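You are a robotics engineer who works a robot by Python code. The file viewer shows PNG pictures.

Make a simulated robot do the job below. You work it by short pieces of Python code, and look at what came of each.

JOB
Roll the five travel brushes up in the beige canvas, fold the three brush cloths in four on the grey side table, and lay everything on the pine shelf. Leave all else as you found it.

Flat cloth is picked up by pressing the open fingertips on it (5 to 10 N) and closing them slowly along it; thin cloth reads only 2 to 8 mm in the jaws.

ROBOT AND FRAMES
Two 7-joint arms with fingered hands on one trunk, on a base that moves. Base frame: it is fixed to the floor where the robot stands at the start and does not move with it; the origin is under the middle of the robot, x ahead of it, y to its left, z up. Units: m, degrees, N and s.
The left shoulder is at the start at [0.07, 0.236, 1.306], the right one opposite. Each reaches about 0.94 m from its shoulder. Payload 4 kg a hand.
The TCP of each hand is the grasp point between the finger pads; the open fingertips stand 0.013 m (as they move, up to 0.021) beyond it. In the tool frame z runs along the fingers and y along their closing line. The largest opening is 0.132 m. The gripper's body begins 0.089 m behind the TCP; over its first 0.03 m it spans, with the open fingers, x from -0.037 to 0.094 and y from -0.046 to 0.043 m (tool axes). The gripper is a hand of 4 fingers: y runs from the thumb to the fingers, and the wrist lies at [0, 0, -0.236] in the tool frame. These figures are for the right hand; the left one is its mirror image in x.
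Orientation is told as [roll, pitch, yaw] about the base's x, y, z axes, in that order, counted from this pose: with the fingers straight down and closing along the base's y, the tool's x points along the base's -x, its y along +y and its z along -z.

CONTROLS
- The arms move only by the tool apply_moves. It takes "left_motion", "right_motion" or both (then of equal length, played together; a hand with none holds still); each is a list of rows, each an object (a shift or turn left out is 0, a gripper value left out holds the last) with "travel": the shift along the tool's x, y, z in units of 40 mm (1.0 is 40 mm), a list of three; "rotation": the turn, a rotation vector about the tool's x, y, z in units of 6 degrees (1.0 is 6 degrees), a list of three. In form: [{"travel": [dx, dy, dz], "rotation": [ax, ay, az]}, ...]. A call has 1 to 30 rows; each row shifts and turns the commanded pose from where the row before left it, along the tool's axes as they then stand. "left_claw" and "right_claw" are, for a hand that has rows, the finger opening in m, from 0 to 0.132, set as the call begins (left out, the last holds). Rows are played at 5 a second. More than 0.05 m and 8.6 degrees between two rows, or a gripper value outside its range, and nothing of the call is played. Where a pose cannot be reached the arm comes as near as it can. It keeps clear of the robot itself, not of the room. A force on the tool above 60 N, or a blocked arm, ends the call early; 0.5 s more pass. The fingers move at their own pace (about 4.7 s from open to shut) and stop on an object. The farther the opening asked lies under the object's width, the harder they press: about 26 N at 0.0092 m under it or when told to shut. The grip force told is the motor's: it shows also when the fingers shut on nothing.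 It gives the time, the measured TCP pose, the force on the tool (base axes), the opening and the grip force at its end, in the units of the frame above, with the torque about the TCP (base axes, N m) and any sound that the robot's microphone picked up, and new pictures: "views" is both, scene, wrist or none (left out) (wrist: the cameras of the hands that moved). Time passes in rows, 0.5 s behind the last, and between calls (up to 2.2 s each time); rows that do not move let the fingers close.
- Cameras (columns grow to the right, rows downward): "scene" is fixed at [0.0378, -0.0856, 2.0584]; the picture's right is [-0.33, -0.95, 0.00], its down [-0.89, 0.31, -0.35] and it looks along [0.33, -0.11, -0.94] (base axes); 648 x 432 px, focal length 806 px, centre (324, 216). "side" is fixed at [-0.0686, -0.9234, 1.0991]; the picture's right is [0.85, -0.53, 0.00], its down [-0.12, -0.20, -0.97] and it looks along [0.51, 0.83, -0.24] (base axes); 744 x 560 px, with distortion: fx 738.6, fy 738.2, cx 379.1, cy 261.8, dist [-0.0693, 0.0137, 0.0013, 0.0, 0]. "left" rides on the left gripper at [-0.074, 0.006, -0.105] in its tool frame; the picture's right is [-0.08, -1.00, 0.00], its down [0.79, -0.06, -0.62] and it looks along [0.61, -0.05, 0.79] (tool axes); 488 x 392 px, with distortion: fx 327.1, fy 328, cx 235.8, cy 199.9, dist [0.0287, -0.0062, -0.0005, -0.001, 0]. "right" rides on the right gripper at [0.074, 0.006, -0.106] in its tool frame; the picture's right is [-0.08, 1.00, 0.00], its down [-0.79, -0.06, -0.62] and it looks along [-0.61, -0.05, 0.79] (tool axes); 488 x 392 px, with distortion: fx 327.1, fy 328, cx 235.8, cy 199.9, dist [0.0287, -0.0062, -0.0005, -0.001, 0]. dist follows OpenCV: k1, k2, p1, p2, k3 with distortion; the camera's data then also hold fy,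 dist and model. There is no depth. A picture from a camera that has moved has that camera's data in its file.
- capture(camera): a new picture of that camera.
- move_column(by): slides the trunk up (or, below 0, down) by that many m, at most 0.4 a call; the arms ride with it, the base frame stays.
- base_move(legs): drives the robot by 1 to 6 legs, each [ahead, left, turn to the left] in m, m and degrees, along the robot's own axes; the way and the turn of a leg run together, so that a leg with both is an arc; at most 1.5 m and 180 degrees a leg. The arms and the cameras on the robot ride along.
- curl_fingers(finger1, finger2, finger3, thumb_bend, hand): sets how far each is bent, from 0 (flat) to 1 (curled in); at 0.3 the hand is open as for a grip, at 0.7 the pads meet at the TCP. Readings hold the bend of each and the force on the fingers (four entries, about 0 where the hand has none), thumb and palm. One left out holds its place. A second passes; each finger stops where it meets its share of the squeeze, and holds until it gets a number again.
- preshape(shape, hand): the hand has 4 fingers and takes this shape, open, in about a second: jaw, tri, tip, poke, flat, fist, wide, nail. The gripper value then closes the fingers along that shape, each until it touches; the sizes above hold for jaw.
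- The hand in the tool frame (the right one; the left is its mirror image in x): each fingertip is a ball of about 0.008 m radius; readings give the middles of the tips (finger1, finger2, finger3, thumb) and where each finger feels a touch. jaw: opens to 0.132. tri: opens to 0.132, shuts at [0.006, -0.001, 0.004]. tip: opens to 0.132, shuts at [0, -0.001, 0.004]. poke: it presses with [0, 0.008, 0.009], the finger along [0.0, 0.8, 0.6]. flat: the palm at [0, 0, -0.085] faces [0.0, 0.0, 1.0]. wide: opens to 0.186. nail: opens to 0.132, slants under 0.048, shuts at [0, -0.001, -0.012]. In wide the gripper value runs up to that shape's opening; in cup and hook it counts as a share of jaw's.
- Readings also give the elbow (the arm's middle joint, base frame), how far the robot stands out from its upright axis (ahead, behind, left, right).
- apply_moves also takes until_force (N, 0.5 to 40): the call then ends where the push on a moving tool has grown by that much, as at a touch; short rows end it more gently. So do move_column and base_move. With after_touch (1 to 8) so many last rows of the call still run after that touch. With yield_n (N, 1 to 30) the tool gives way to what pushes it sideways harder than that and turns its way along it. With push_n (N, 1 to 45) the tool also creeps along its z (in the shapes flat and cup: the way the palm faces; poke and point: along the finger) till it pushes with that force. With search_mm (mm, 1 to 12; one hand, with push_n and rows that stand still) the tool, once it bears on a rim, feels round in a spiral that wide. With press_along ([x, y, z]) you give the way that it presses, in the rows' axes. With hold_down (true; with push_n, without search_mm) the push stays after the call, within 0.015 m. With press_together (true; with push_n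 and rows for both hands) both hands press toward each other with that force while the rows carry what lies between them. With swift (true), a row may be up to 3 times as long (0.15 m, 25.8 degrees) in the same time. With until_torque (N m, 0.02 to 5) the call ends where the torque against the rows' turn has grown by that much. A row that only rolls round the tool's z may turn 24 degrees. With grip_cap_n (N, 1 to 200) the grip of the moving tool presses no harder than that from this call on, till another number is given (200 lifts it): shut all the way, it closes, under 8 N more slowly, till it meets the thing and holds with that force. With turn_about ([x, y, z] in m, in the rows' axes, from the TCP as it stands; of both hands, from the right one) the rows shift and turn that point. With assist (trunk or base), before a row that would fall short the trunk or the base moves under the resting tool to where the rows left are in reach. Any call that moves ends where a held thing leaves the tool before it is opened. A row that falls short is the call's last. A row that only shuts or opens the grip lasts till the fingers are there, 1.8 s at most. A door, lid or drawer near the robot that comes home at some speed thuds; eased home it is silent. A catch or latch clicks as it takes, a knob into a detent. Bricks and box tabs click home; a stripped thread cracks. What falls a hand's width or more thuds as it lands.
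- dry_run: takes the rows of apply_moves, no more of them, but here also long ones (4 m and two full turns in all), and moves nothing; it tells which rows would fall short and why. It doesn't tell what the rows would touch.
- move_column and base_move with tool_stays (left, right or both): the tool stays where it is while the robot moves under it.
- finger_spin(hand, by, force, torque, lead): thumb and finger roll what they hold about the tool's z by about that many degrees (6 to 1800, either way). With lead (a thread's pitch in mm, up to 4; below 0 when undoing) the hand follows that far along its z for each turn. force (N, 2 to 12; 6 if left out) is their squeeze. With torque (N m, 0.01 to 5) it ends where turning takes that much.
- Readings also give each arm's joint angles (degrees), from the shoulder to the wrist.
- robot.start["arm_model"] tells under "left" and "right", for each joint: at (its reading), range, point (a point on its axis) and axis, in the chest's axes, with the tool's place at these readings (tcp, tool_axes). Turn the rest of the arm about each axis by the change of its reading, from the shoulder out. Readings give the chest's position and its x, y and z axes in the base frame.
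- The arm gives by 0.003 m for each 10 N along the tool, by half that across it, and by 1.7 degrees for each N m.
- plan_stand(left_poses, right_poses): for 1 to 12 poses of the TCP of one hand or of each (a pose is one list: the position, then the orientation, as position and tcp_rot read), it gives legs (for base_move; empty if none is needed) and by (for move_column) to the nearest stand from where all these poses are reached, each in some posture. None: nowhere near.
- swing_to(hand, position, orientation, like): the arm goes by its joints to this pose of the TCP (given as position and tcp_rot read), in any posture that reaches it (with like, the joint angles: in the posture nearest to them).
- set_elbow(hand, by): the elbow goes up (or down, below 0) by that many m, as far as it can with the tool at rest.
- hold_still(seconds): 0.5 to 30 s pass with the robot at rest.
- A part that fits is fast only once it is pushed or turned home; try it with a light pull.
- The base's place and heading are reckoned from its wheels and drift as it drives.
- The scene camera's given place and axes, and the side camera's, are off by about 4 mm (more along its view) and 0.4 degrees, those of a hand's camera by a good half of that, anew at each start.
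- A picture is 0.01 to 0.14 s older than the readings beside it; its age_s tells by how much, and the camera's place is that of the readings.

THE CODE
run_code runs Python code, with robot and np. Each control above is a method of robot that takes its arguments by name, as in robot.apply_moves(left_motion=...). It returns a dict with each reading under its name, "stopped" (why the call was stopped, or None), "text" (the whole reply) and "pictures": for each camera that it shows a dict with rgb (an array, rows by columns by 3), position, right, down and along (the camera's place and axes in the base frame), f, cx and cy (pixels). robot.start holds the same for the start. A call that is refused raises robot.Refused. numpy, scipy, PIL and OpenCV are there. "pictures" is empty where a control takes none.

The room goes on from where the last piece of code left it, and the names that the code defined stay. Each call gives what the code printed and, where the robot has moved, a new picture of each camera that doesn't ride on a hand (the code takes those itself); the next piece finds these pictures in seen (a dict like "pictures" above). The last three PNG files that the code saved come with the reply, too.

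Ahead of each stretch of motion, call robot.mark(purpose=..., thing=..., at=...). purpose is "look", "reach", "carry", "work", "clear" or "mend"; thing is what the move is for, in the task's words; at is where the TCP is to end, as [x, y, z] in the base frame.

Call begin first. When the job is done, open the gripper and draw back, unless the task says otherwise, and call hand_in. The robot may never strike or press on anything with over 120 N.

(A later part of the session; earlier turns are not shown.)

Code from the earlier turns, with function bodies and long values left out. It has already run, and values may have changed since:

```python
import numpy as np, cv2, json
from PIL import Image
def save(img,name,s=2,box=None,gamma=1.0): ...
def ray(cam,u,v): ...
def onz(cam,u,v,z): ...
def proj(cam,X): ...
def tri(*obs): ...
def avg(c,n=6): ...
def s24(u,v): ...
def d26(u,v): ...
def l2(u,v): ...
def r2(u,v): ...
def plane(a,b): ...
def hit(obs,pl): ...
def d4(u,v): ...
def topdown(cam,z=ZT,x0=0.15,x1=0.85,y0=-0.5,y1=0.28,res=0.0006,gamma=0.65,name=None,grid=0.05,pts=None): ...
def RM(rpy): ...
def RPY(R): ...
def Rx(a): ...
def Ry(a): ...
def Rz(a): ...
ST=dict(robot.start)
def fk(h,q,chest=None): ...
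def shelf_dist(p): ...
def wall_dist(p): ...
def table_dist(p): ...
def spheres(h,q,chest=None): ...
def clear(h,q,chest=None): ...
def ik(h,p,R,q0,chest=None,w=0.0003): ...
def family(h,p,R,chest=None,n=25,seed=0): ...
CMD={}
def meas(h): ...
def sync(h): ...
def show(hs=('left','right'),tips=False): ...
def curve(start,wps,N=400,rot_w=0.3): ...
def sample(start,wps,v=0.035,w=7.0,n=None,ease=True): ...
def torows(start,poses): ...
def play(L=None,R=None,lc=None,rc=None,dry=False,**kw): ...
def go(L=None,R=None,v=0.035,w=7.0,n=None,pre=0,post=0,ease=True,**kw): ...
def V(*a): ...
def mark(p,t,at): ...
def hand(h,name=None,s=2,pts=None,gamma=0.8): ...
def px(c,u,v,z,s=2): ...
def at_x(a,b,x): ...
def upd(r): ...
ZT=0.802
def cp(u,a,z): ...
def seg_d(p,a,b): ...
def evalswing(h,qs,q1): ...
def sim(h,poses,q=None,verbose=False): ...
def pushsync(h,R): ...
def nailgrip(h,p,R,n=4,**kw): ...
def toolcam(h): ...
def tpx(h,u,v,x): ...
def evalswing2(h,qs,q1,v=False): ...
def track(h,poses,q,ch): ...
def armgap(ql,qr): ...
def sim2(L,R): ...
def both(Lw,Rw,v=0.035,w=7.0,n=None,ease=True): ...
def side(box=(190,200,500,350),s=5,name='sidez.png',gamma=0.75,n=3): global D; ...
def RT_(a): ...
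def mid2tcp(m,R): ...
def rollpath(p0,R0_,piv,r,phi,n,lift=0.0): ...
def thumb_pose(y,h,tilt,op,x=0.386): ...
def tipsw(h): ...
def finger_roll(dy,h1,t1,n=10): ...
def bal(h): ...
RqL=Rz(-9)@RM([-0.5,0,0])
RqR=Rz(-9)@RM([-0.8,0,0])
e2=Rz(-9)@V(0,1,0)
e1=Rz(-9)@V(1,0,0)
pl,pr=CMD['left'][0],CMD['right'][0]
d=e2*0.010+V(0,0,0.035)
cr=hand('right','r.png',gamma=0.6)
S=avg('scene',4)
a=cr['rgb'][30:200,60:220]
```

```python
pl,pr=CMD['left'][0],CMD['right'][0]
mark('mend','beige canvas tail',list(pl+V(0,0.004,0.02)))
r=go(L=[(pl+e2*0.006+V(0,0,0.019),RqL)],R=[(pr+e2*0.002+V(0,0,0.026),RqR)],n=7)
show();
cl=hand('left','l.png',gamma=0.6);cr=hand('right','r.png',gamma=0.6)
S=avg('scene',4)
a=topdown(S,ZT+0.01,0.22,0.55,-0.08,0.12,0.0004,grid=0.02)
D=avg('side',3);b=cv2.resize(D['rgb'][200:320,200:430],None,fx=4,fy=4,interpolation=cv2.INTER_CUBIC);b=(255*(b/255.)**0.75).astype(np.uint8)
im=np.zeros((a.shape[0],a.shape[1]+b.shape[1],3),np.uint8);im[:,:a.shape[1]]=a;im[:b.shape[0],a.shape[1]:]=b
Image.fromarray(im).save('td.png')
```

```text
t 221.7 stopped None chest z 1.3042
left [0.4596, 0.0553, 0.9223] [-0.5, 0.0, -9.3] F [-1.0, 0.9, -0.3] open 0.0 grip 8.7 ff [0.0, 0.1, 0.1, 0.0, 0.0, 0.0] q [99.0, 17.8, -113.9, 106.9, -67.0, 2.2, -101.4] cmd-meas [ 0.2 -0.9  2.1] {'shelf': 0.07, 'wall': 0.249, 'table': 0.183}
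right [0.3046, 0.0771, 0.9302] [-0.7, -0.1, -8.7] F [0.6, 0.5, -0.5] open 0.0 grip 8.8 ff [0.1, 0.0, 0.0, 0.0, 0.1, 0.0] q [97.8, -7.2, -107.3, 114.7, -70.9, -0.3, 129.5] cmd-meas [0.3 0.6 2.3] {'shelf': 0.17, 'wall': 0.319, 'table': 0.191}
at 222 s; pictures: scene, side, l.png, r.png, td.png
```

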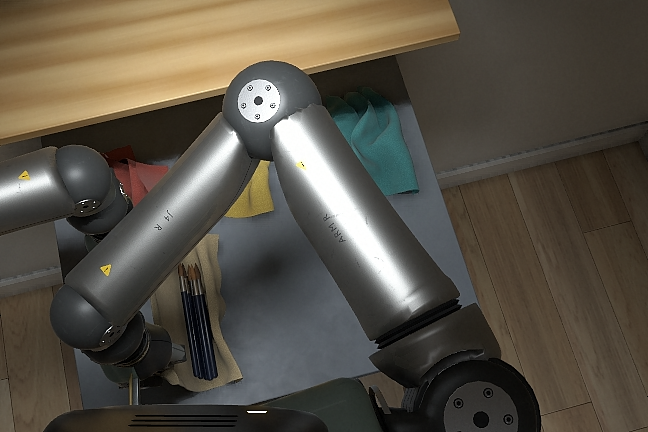

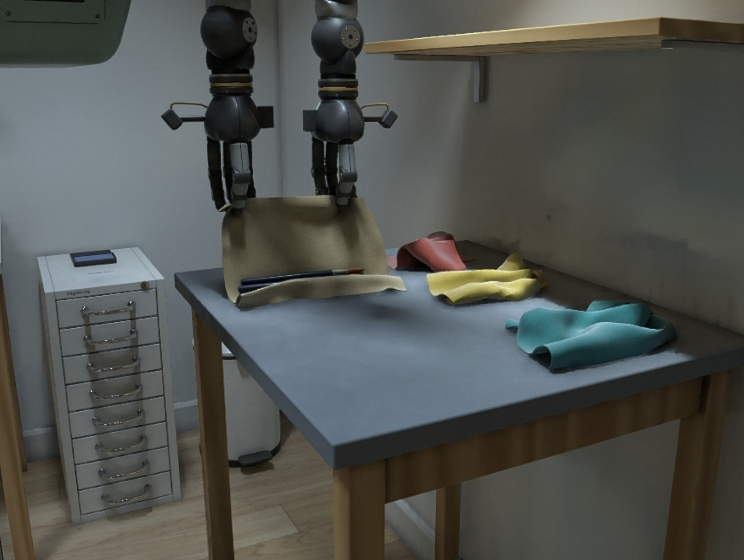

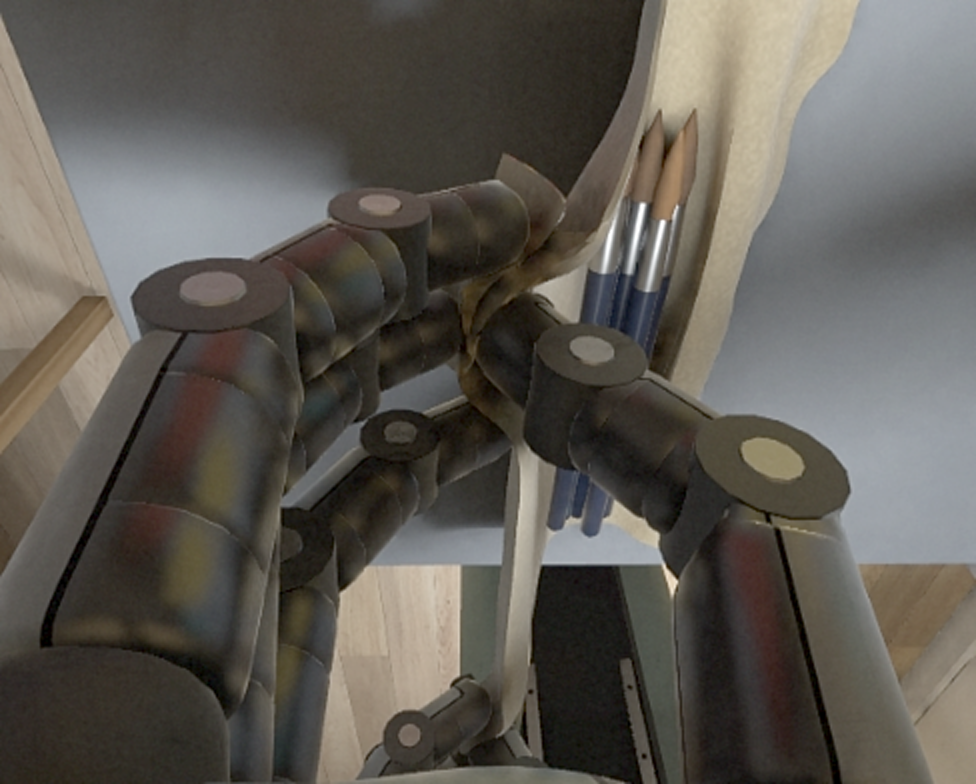

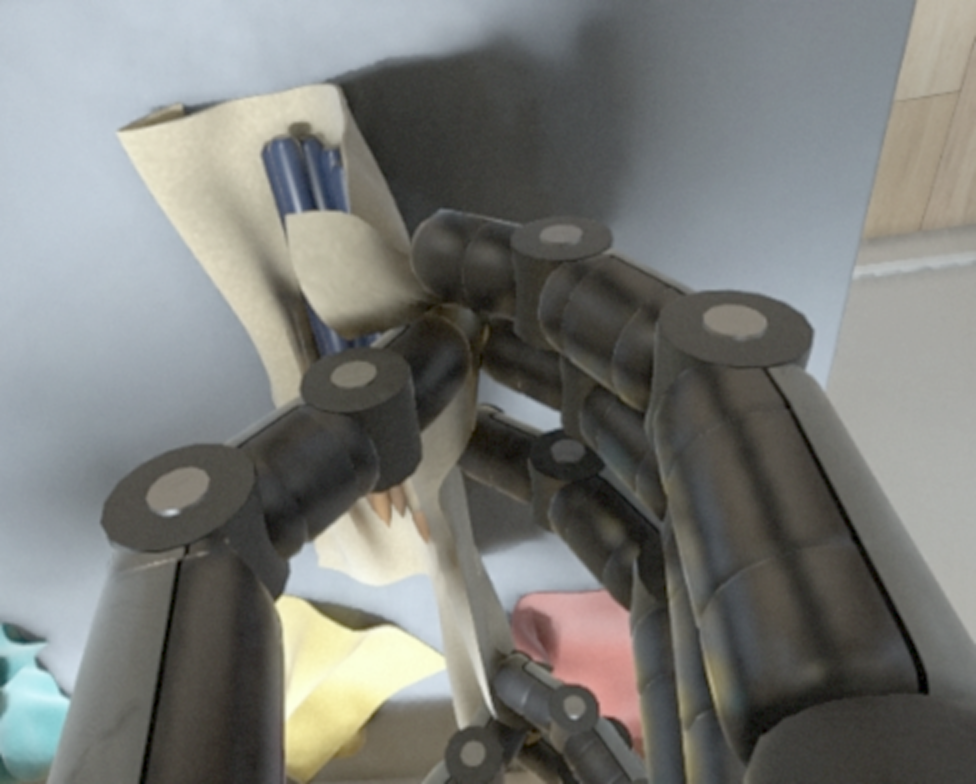

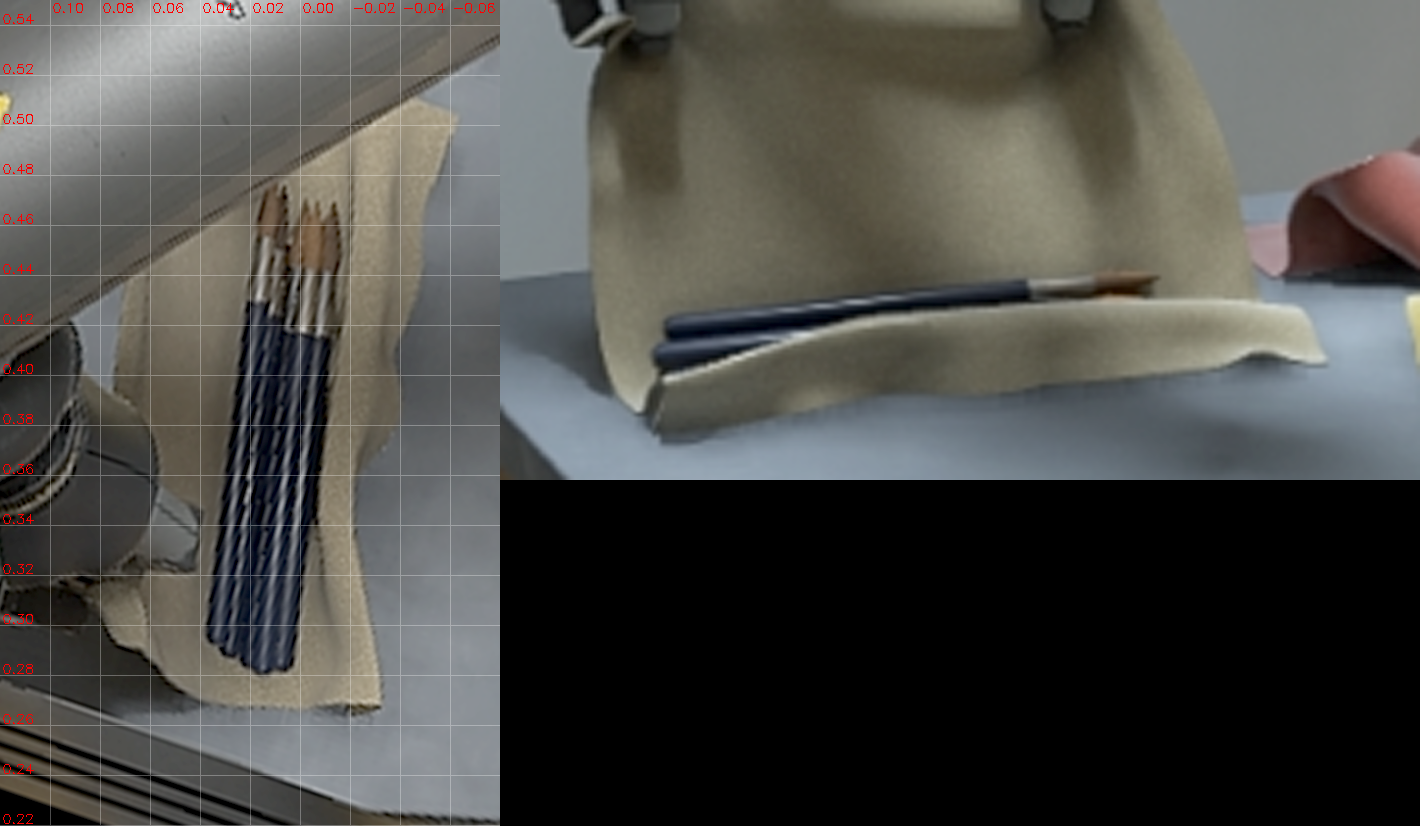

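```python
def arcpath(p0,tr,delta,n,zend=0.8195,yaw0=-9,yaw1=-5,roll=-0.6):
    # tr: trough position along e2 relative to the hand (negative)
    h0=p0[2]-0.8165;rho=np.hypot(tr,h0);ph0=np.arctan2(h0,-tr);ph1=np.arcsin((zend-0.8165)/rho);out=[]
    for i in range(1,n+1):
        t=i/n;t=0.6*t*t*(3-2*t)+0.4*t
        ph=ph0+(ph1-ph0)*t
        u=tr+rho*np.cos(ph)+delta*t*t
        e=Rz(-7)@V(0,1,0)
        p=p0+e*u;p[2]=0.8165+rho*np.sin(ph)
        out.append((p,Rz(yaw0+(yaw1-yaw0)*t)@RM([roll,0,0])))
    return out
LL=arcpath(CMD['left'][0],-0.040,0.034,16);RR_=arcpath(CMD['right'][0],-0.040,0.018,16)
sim2(LL,RR_)
for i in range(0,16,3): print(LL[i][0].round(3),RR_[i][0].round(3),np.linalg.norm(LL[i][0]-RR_[i][0]).round(4))
print(np.linalg.norm(CMD['left'][0]-CMD['right'][0]))
r=play(L=LL,R=RR_,dry=True)
```

```text
gap 0.04 shelf 0.053 table 0.079 err 0.0 [  90.   29. -123.  101.  -57.   -6. -115.] [  77.  -21. -111.   81.  -73.  -10.  108.]
[0.46  0.058 0.923] [0.305 0.082 0.931] 0.1568
[0.463 0.079 0.912] [0.308 0.104 0.92 ] 0.1568
[0.466 0.107 0.892] [0.312 0.132 0.898] 0.1568
[0.469 0.133 0.865] [0.315 0.156 0.868] 0.1566
[0.472 0.153 0.837] [0.316 0.171 0.839] 0.1566
[0.473 0.163 0.82 ] [0.317 0.178 0.82 ] 0.1566
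0.15681582248971046
every row is in reach
left fingertips at the last pose, as now bent (base frame): [[0.496, 0.162, 0.813], [0.474, 0.174, 0.811], [0.45, 0.163, 0.814], [0.472, 0.156, 0.814]]
right fingertips at the last pose, as now bent (base frame): [[0.294, 0.177, 0.814], [0.318, 0.185, 0.811], [0.34, 0.175, 0.813], [0.316, 0.167, 0.813]]
at 222 s; pictures: scene, side
```

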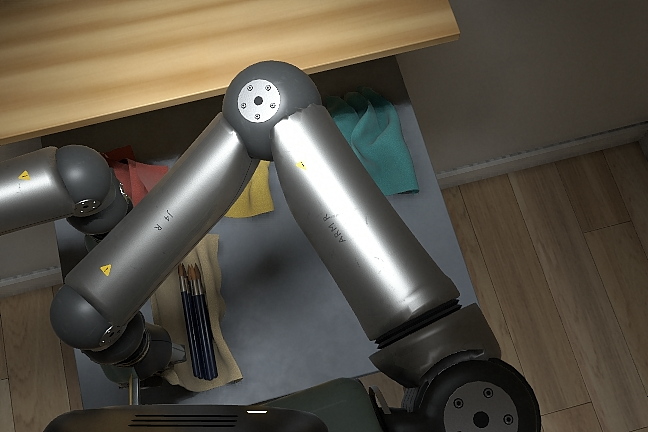

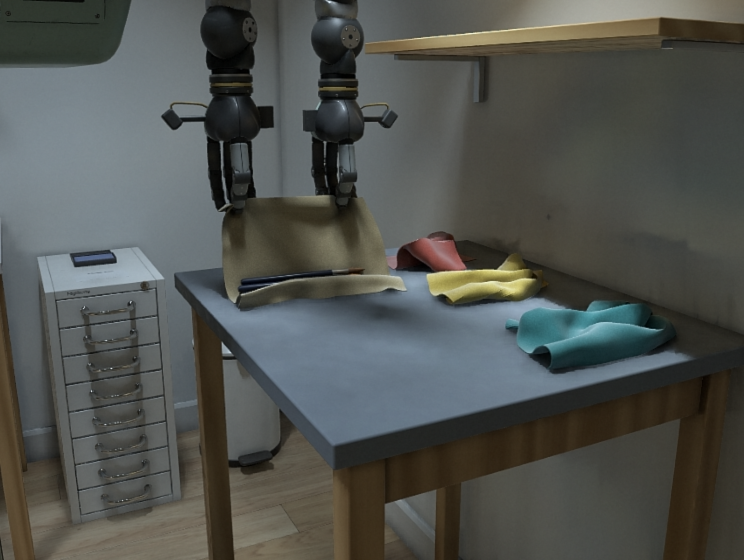

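```python
mark('mend','beige canvas tail',list(LL[-1][0]))
r=play(L=LL,R=RR_)
show();
cl=hand('left','l.png',gamma=0.6);cr=hand('right','r.png',gamma=0.6)
def look2(x0=0.22,x1=0.55,y0=-0.08,y1=0.24,box=(170,220,430,330),z=0.005,name='td.png'):
    global S,D
    S=avg('scene',3)
    a=topdown(S,ZT+z,x0,x1,y0,y1,0.0005,grid=0.02)
    D=avg('side',3);b=cv2.resize(D['rgb'][box[1]:box[3],box[0]:box[2]],None,fx=4,fy=4,interpolation=cv2.INTER_CUBIC);b=(255*(b/255.)**0.75).astype(np.uint8)
    im=np.zeros((max(a.shape[0],b.shape[0]),a.shape[1]+b.shape[1],3),np.uint8);im[:a.shape[0],:a.shape[1]]=a;im[:b.shape[0],a.shape[1]:]=b
    Image.fromarray(im).save(name)
look2()
```

```text
t 226.2 stopped None chest z 1.3035
left [0.4734, 0.1622, 0.8173] [-0.9, 0.3, -5.0] F [-1.8, 0.5, -0.3] open 0.0 grip 9.0 ff [0.0, 0.0, 0.0, 0.0, 0.1, 0.0] q [89.9, 29.8, -122.8, 101.6, -57.0, -6.0, -115.2] cmd-meas [-0.3  0.5  2.2] {'shelf': 0.055, 'wall': 0.242, 'table': 0.079}
right [0.3173, 0.1781, 0.8179] [-0.6, -0.4, -5.0] F [1.0, 0.1, 1.7] open 0.0 grip 9.1 ff [0.0, 0.1, 0.1, 0.0, 0.0, 0.1] q [80.8, -23.1, -114.8, 82.5, -68.7, -6.1, 111.4] cmd-meas [-0.1 -0.5  1.6] {'shelf': 0.145, 'wall': 0.362, 'table': 0.079}
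at 226 s; pictures: scene, side, l.png, r.png, td.png
```

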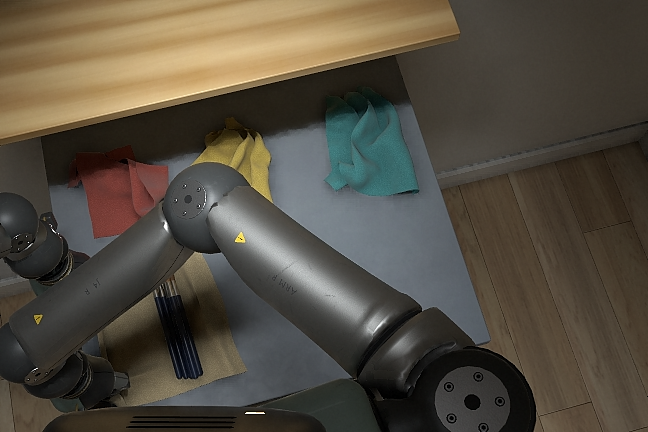

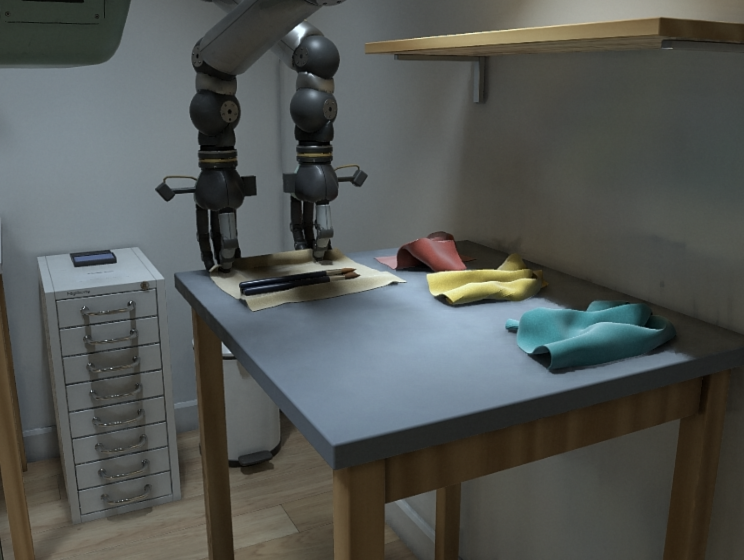

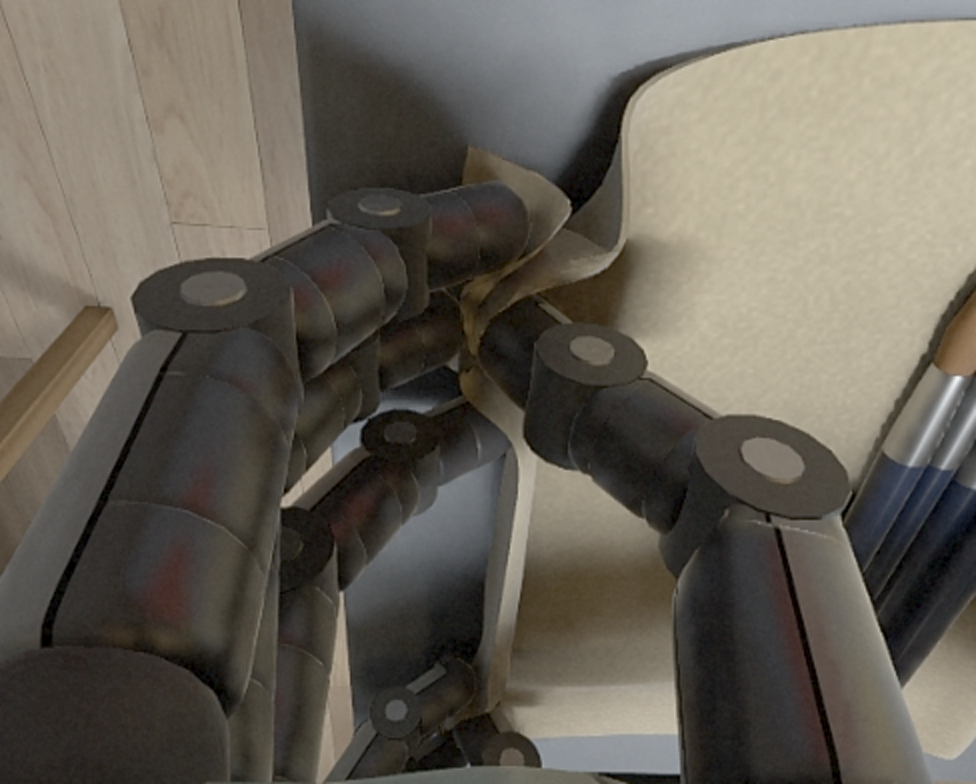

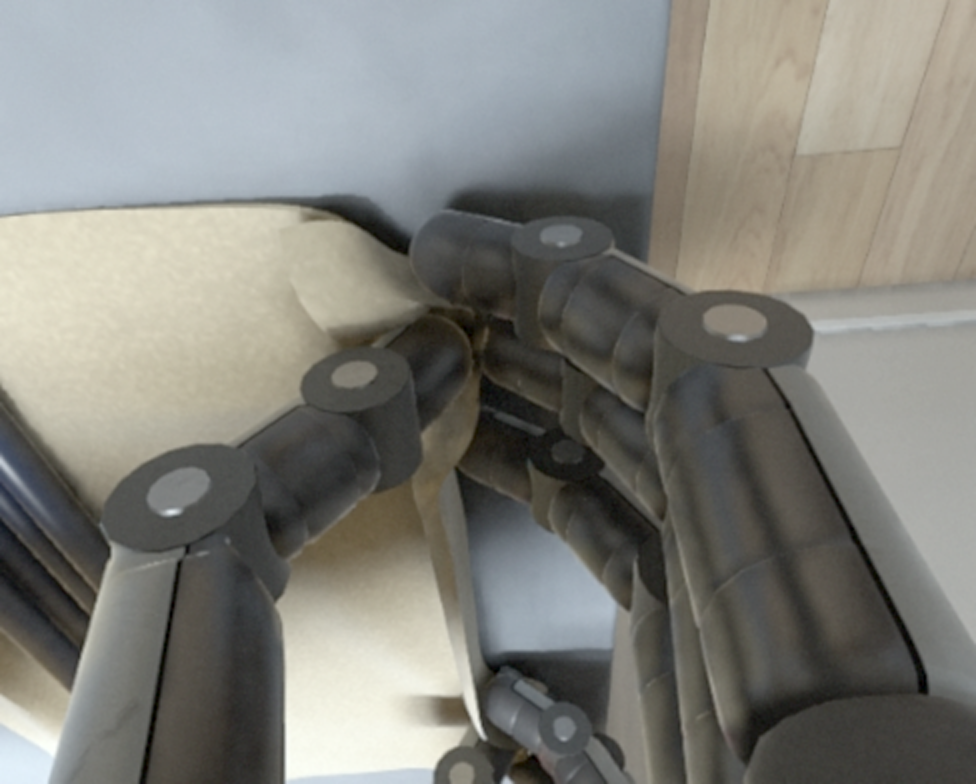

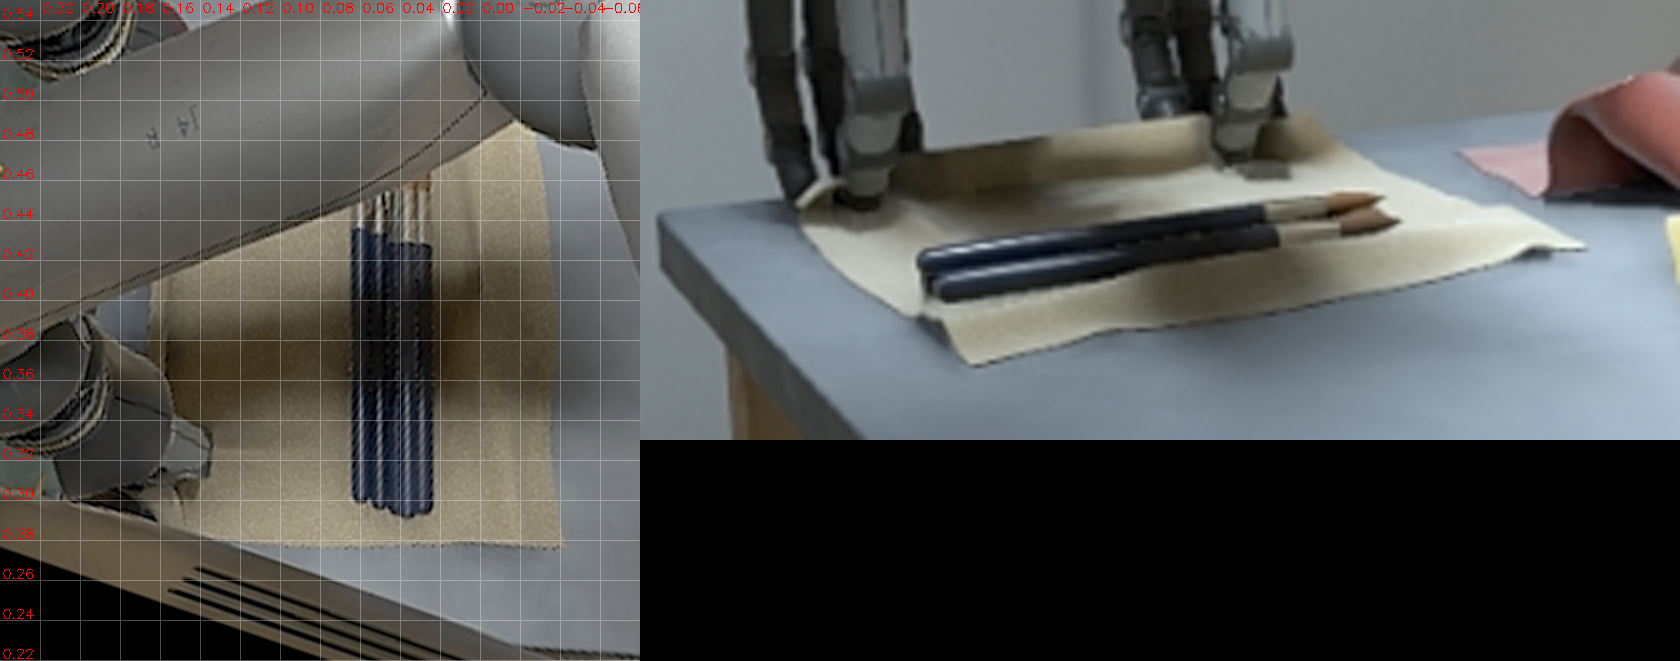

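```python
pl,pr=CMD['left'][0],CMD['right'][0]
R0=RM([-0.5,0,0])
Lw=[(pl+V(0,0.003,0.004),None),(pl+V(0,0.004,0.014),None),(pl+V(0.002,-0.02,0.040),None),(V(0.482,0.06,0.862),None),(V(0.486,-0.006,0.842),R0)]
Rw=[(pr+V(0,0.003,0.004),None),(pr+V(0,0.004,0.014),None),(pr+V(0,-0.02,0.040),None),(V(0.315,0.06,0.862),None),(V(0.314,-0.015,0.842),R0)]
L1=[CMD['left']]*1+sample(CMD['left'],Lw[:2],n=4,ease=False);R1=[CMD['right']]*1+sample(CMD['right'],Rw[:2],n=4,ease=False)
L2=L1+sample(L1[-1],Lw[2:],n=10);R2=R1+sample(R1[-1],Rw[2:],n=10)
sim2(L2,R2)
mark('reach','beige canvas edge',list(L2[-1][0]))
r=play(L=L2,R=R2,lc=0.028,rc=0.028)
show()
tq0={h:np.array(ST[h+'_wrist_torque']) for h in ('left','right')};f0={h:np.array(ST[h+'_force']) for h in ('left','right')}
cl=hand('left','l.png',gamma=0.6,pts=tipsw('left')*[1,1,0]+[0,0,ZT+0.001]);cr=hand('right','r.png',gamma=0.6,pts=tipsw('right')*[1,1,0]+[0,0,ZT+0.001])
look2()
```

```text
gap 0.043 shelf 0.035 table 0.079 err 0.0 [  88.    5. -115.   86.  -64.   -0.  -99.] [  80.   10. -111.  118.  -75.  -19.  107.]
t 231.0 stopped None chest z 1.3031
left [0.4855, -0.0055, 0.8404] [-0.4, 0.4, 0.0] F [-0.6, 0.6, -0.7] open 0.0288 grip 0.1 ff [0.0, 0.1, 0.0, 0.0, 0.0, 0.1] q [88.2, 5.8, -115.4, 87.2, -64.0, -0.4, -98.3] cmd-meas [ 0.5 -0.5  1.6] {'shelf': 0.036, 'wall': 0.219, 'table': 0.102}
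right [0.3135, -0.0149, 0.84] [-0.4, 0.0, -0.1] F [0.0, 0.2, -0.3] open 0.0273 grip 0.0 ff [0.0, 0.1, 0.1, 0.1, 0.1, 0.0] q [86.3, 6.7, -117.2, 118.7, -67.5, -16.2, 109.9] cmd-meas [ 0.5 -0.1  2. ] {'shelf': 0.108, 'wall': 0.305, 'table': 0.101}
at 231 s; pictures: scene, side, l.png, r.png, td.png
```

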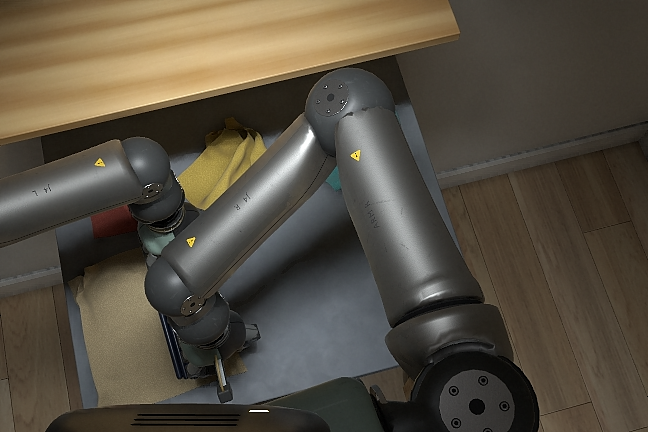

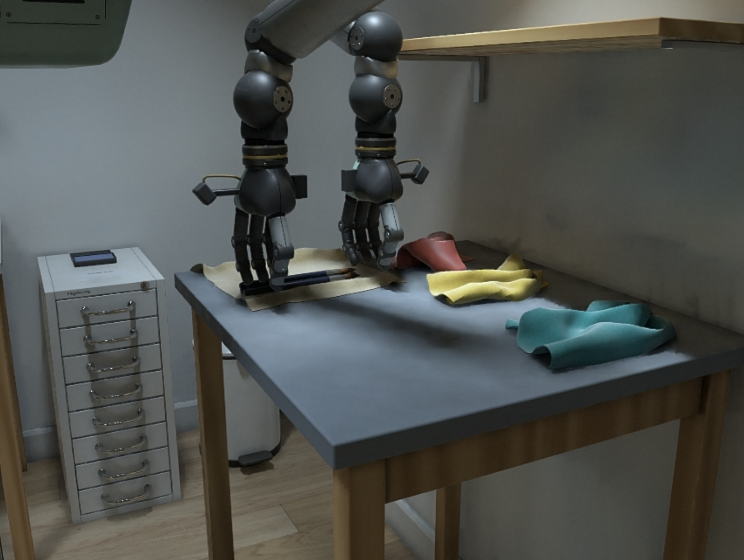

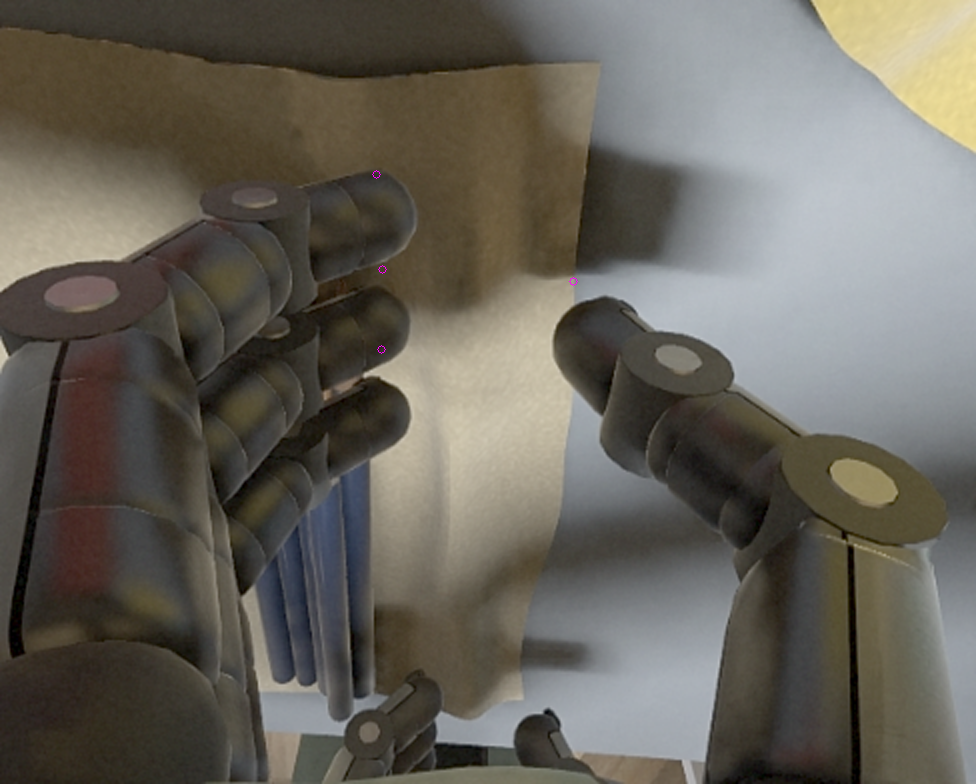

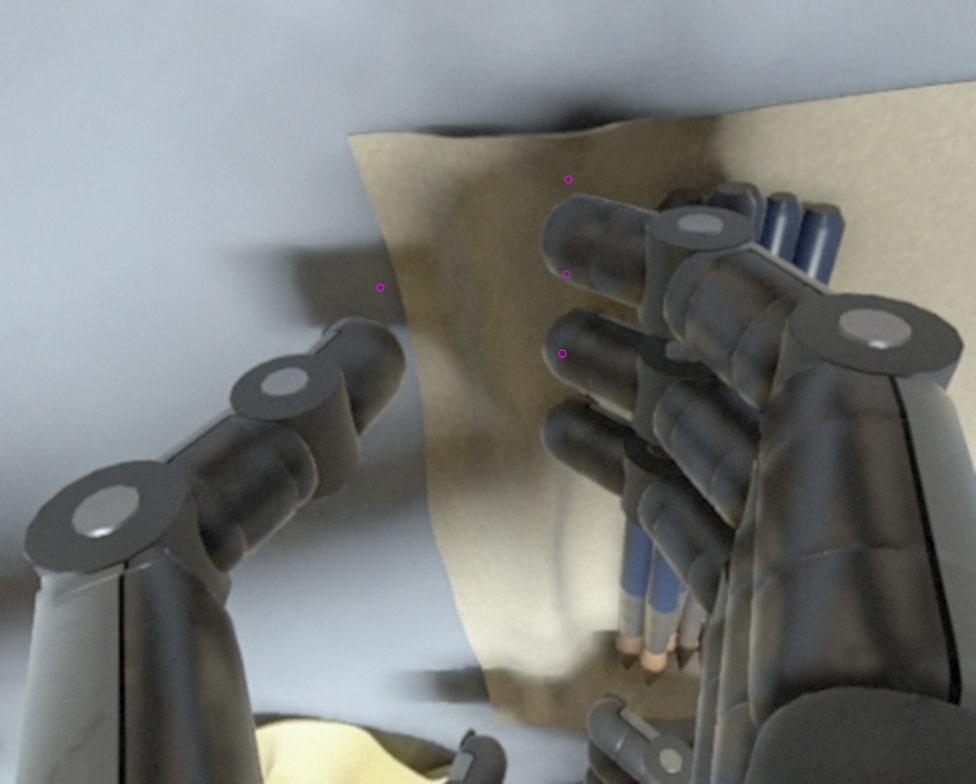

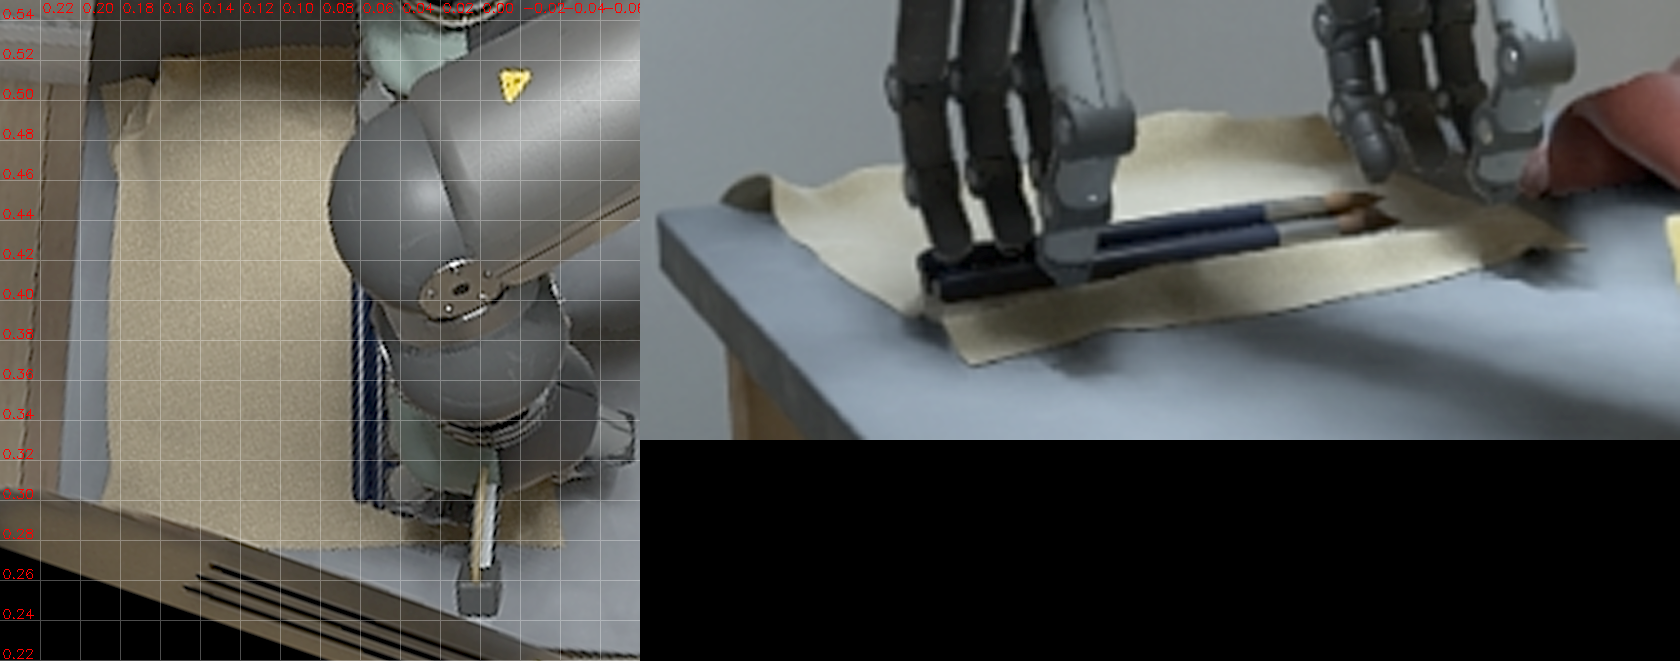

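```python
R0=RM([-0.4,0,0])
mark('reach','beige canvas edge',[0.486,-0.0045,0.8165])
r=go(L=[(V(0.487,-0.0050,0.8185),R0)],R=[(V(0.314,-0.0095,0.8190),R0)],n=4)
r=play(L=[CMD['left']]*4,R=[CMD['right']]*4,push_n=6.5)
show();bal('left');bal('right')
cl=hand('left','l.png',gamma=0.6);cr=hand('right','r.png',gamma=0.6)
```

```text
t 233.5 stopped None chest z 1.3032
left [0.487, -0.0052, 0.815] [-0.8, 0.1, 0.0] F [-0.9, 0.3, 7.4] open 0.0291 grip 0.0 ff [0.1, 0.1, 1.0, 0.0, 0.0, 0.1] q [85.6, 5.2, -117.0, 84.4, -61.6, -1.7, -100.1] cmd-meas [0. 0. 0.] {'shelf': 0.036, 'wall': 0.218, 'table': 0.077}
right [0.3139, -0.0095, 0.8163] [-0.6, -0.2, -0.2] F [1.3, 0.3, 6.9] open 0.0285 grip 0.0 ff [0.1, 0.2, 0.0, 0.0, 0.0, 0.0] q [83.5, 5.3, -118.8, 114.9, -66.2, -18.2, 107.8] cmd-meas [0. 0. 0.] {'shelf': 0.101, 'wall': 0.308, 'table': 0.078}
left dF [-0.3 -0.3  8.1] dT [ 0.23 -0.04  0.02] tips z [0.0064 0.0072 0.0076 0.0111]
right dF [1.3 0.1 7.2] dT [ 0.13  0.02 -0.03] tips z [0.0082 0.0081 0.0091 0.0103]
at 234 s; pictures: scene, side, l.png, r.png
```

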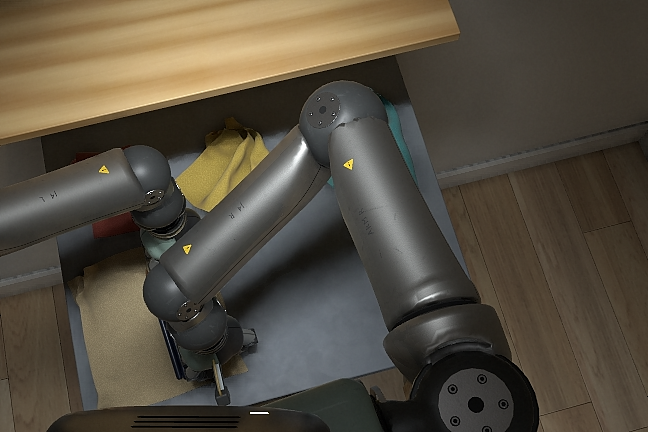

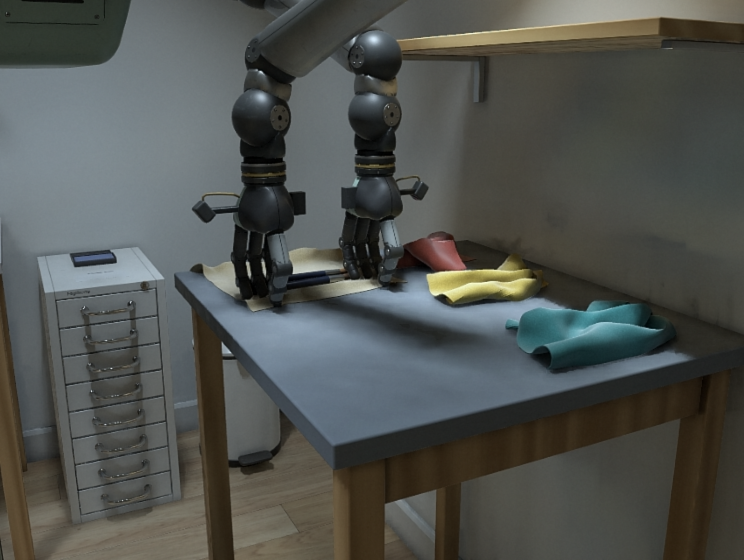

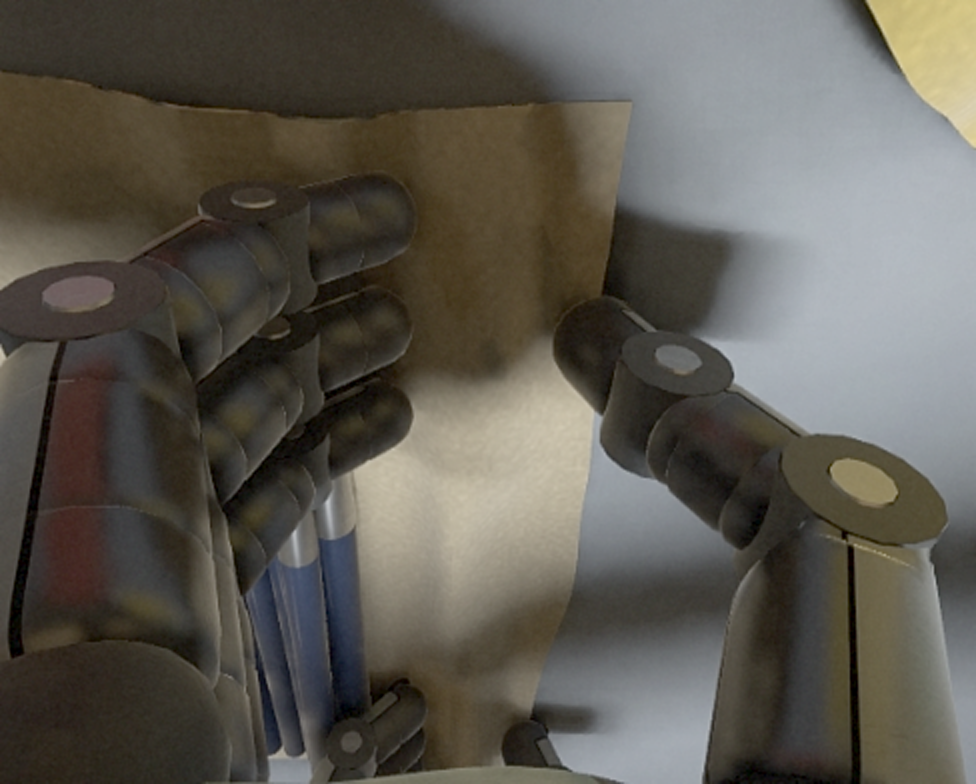

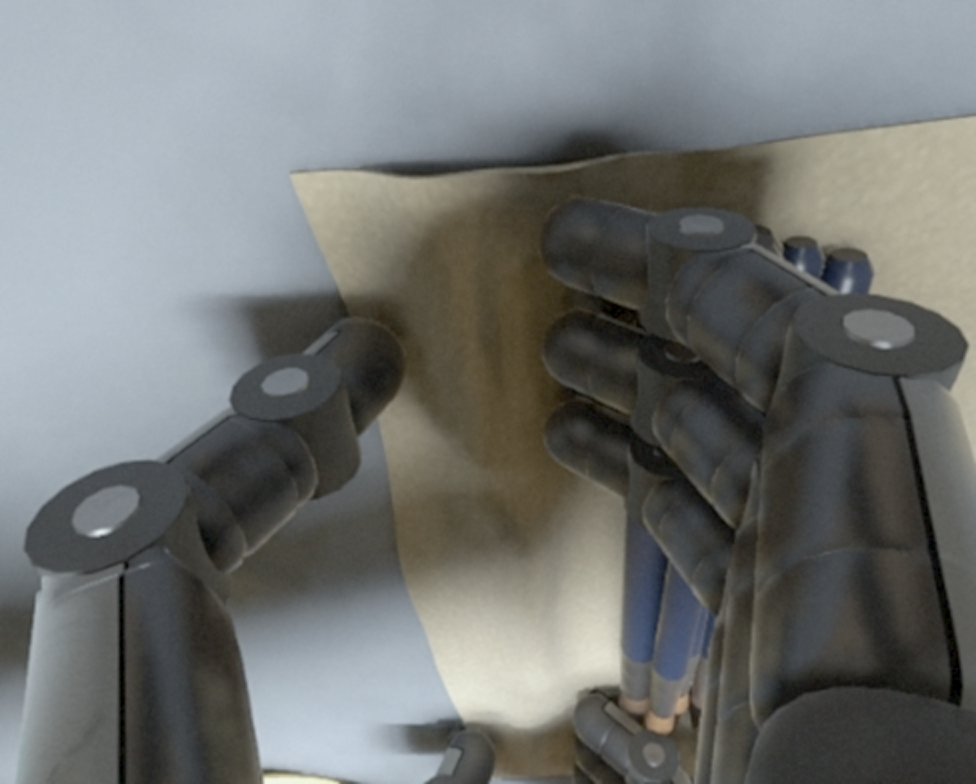

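```python
def yeff(h):
    dF=np.array(ST[h+'_force'])-f0[h];dT=np.array(ST[h+'_wrist_torque'])-tq0[h];R=meas(h)[1]
    ey=R[:,1].copy();ey[2]=0;ey/=np.linalg.norm(ey);ex=np.cross(ey,[0,0,1])
    return (dT@ex-0.013*(dF@ey))/max(dF[2],1)
pl,pr=meas('left')[0],meas('right')[0];sync('left');sync('right')
RL0=RM([1.6,0,0]);RR0=RM([0.5,0,0])
r=play(L=[(pl,RL0)]*3,R=[(pr,RR0)]*3,push_n=6.5)
bal('left');bal('right');print(yeff('left'),yeff('right'),ST['left_tcp_rot'],ST['right_tcp_rot'])
if abs(yeff('left'))<0.018 and abs(yeff('right'))<0.018:
    pl,pr=meas('left')[0],meas('right')[0];sync('left');sync('right');n=10
    r=play(L=[(pl+V(-0.002,0,0)*min(1,i/8),RM([1.6-1.6*min(1,i/6),0,0])) for i in range(1,n+1)],R=[(pr+V(0.002,0,0)*min(1,i/8),RM([0.5-0.8*min(1,i/6),0,0])) for i in range(1,n+1)],lc=0,rc=0,push_n=6.5,grip_cap_n=7)
    show(tips=True)
cl=hand('left','l.png',gamma=0.5);cr=hand('right','r.png',gamma=0.5)
side((190,220,470,340),5)
```

```text
left dF [ 0.1 -0.7  7.1] dT [-0.14 -0.05  0.  ] tips z [0.0069 0.008  0.0071 0.0091]
right dF [ 0.2 -0.6  4.9] dT [ 0.06 -0.03 -0.01] tips z [0.0092 0.0087 0.0096 0.0121]
-0.018436494349254786 0.013807180093867725 [1.2, 0.2, 0.0] [0.4, 0.1, 0.3]
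at 235 s; pictures: scene, side, l.png, r.png, sidez.png
```

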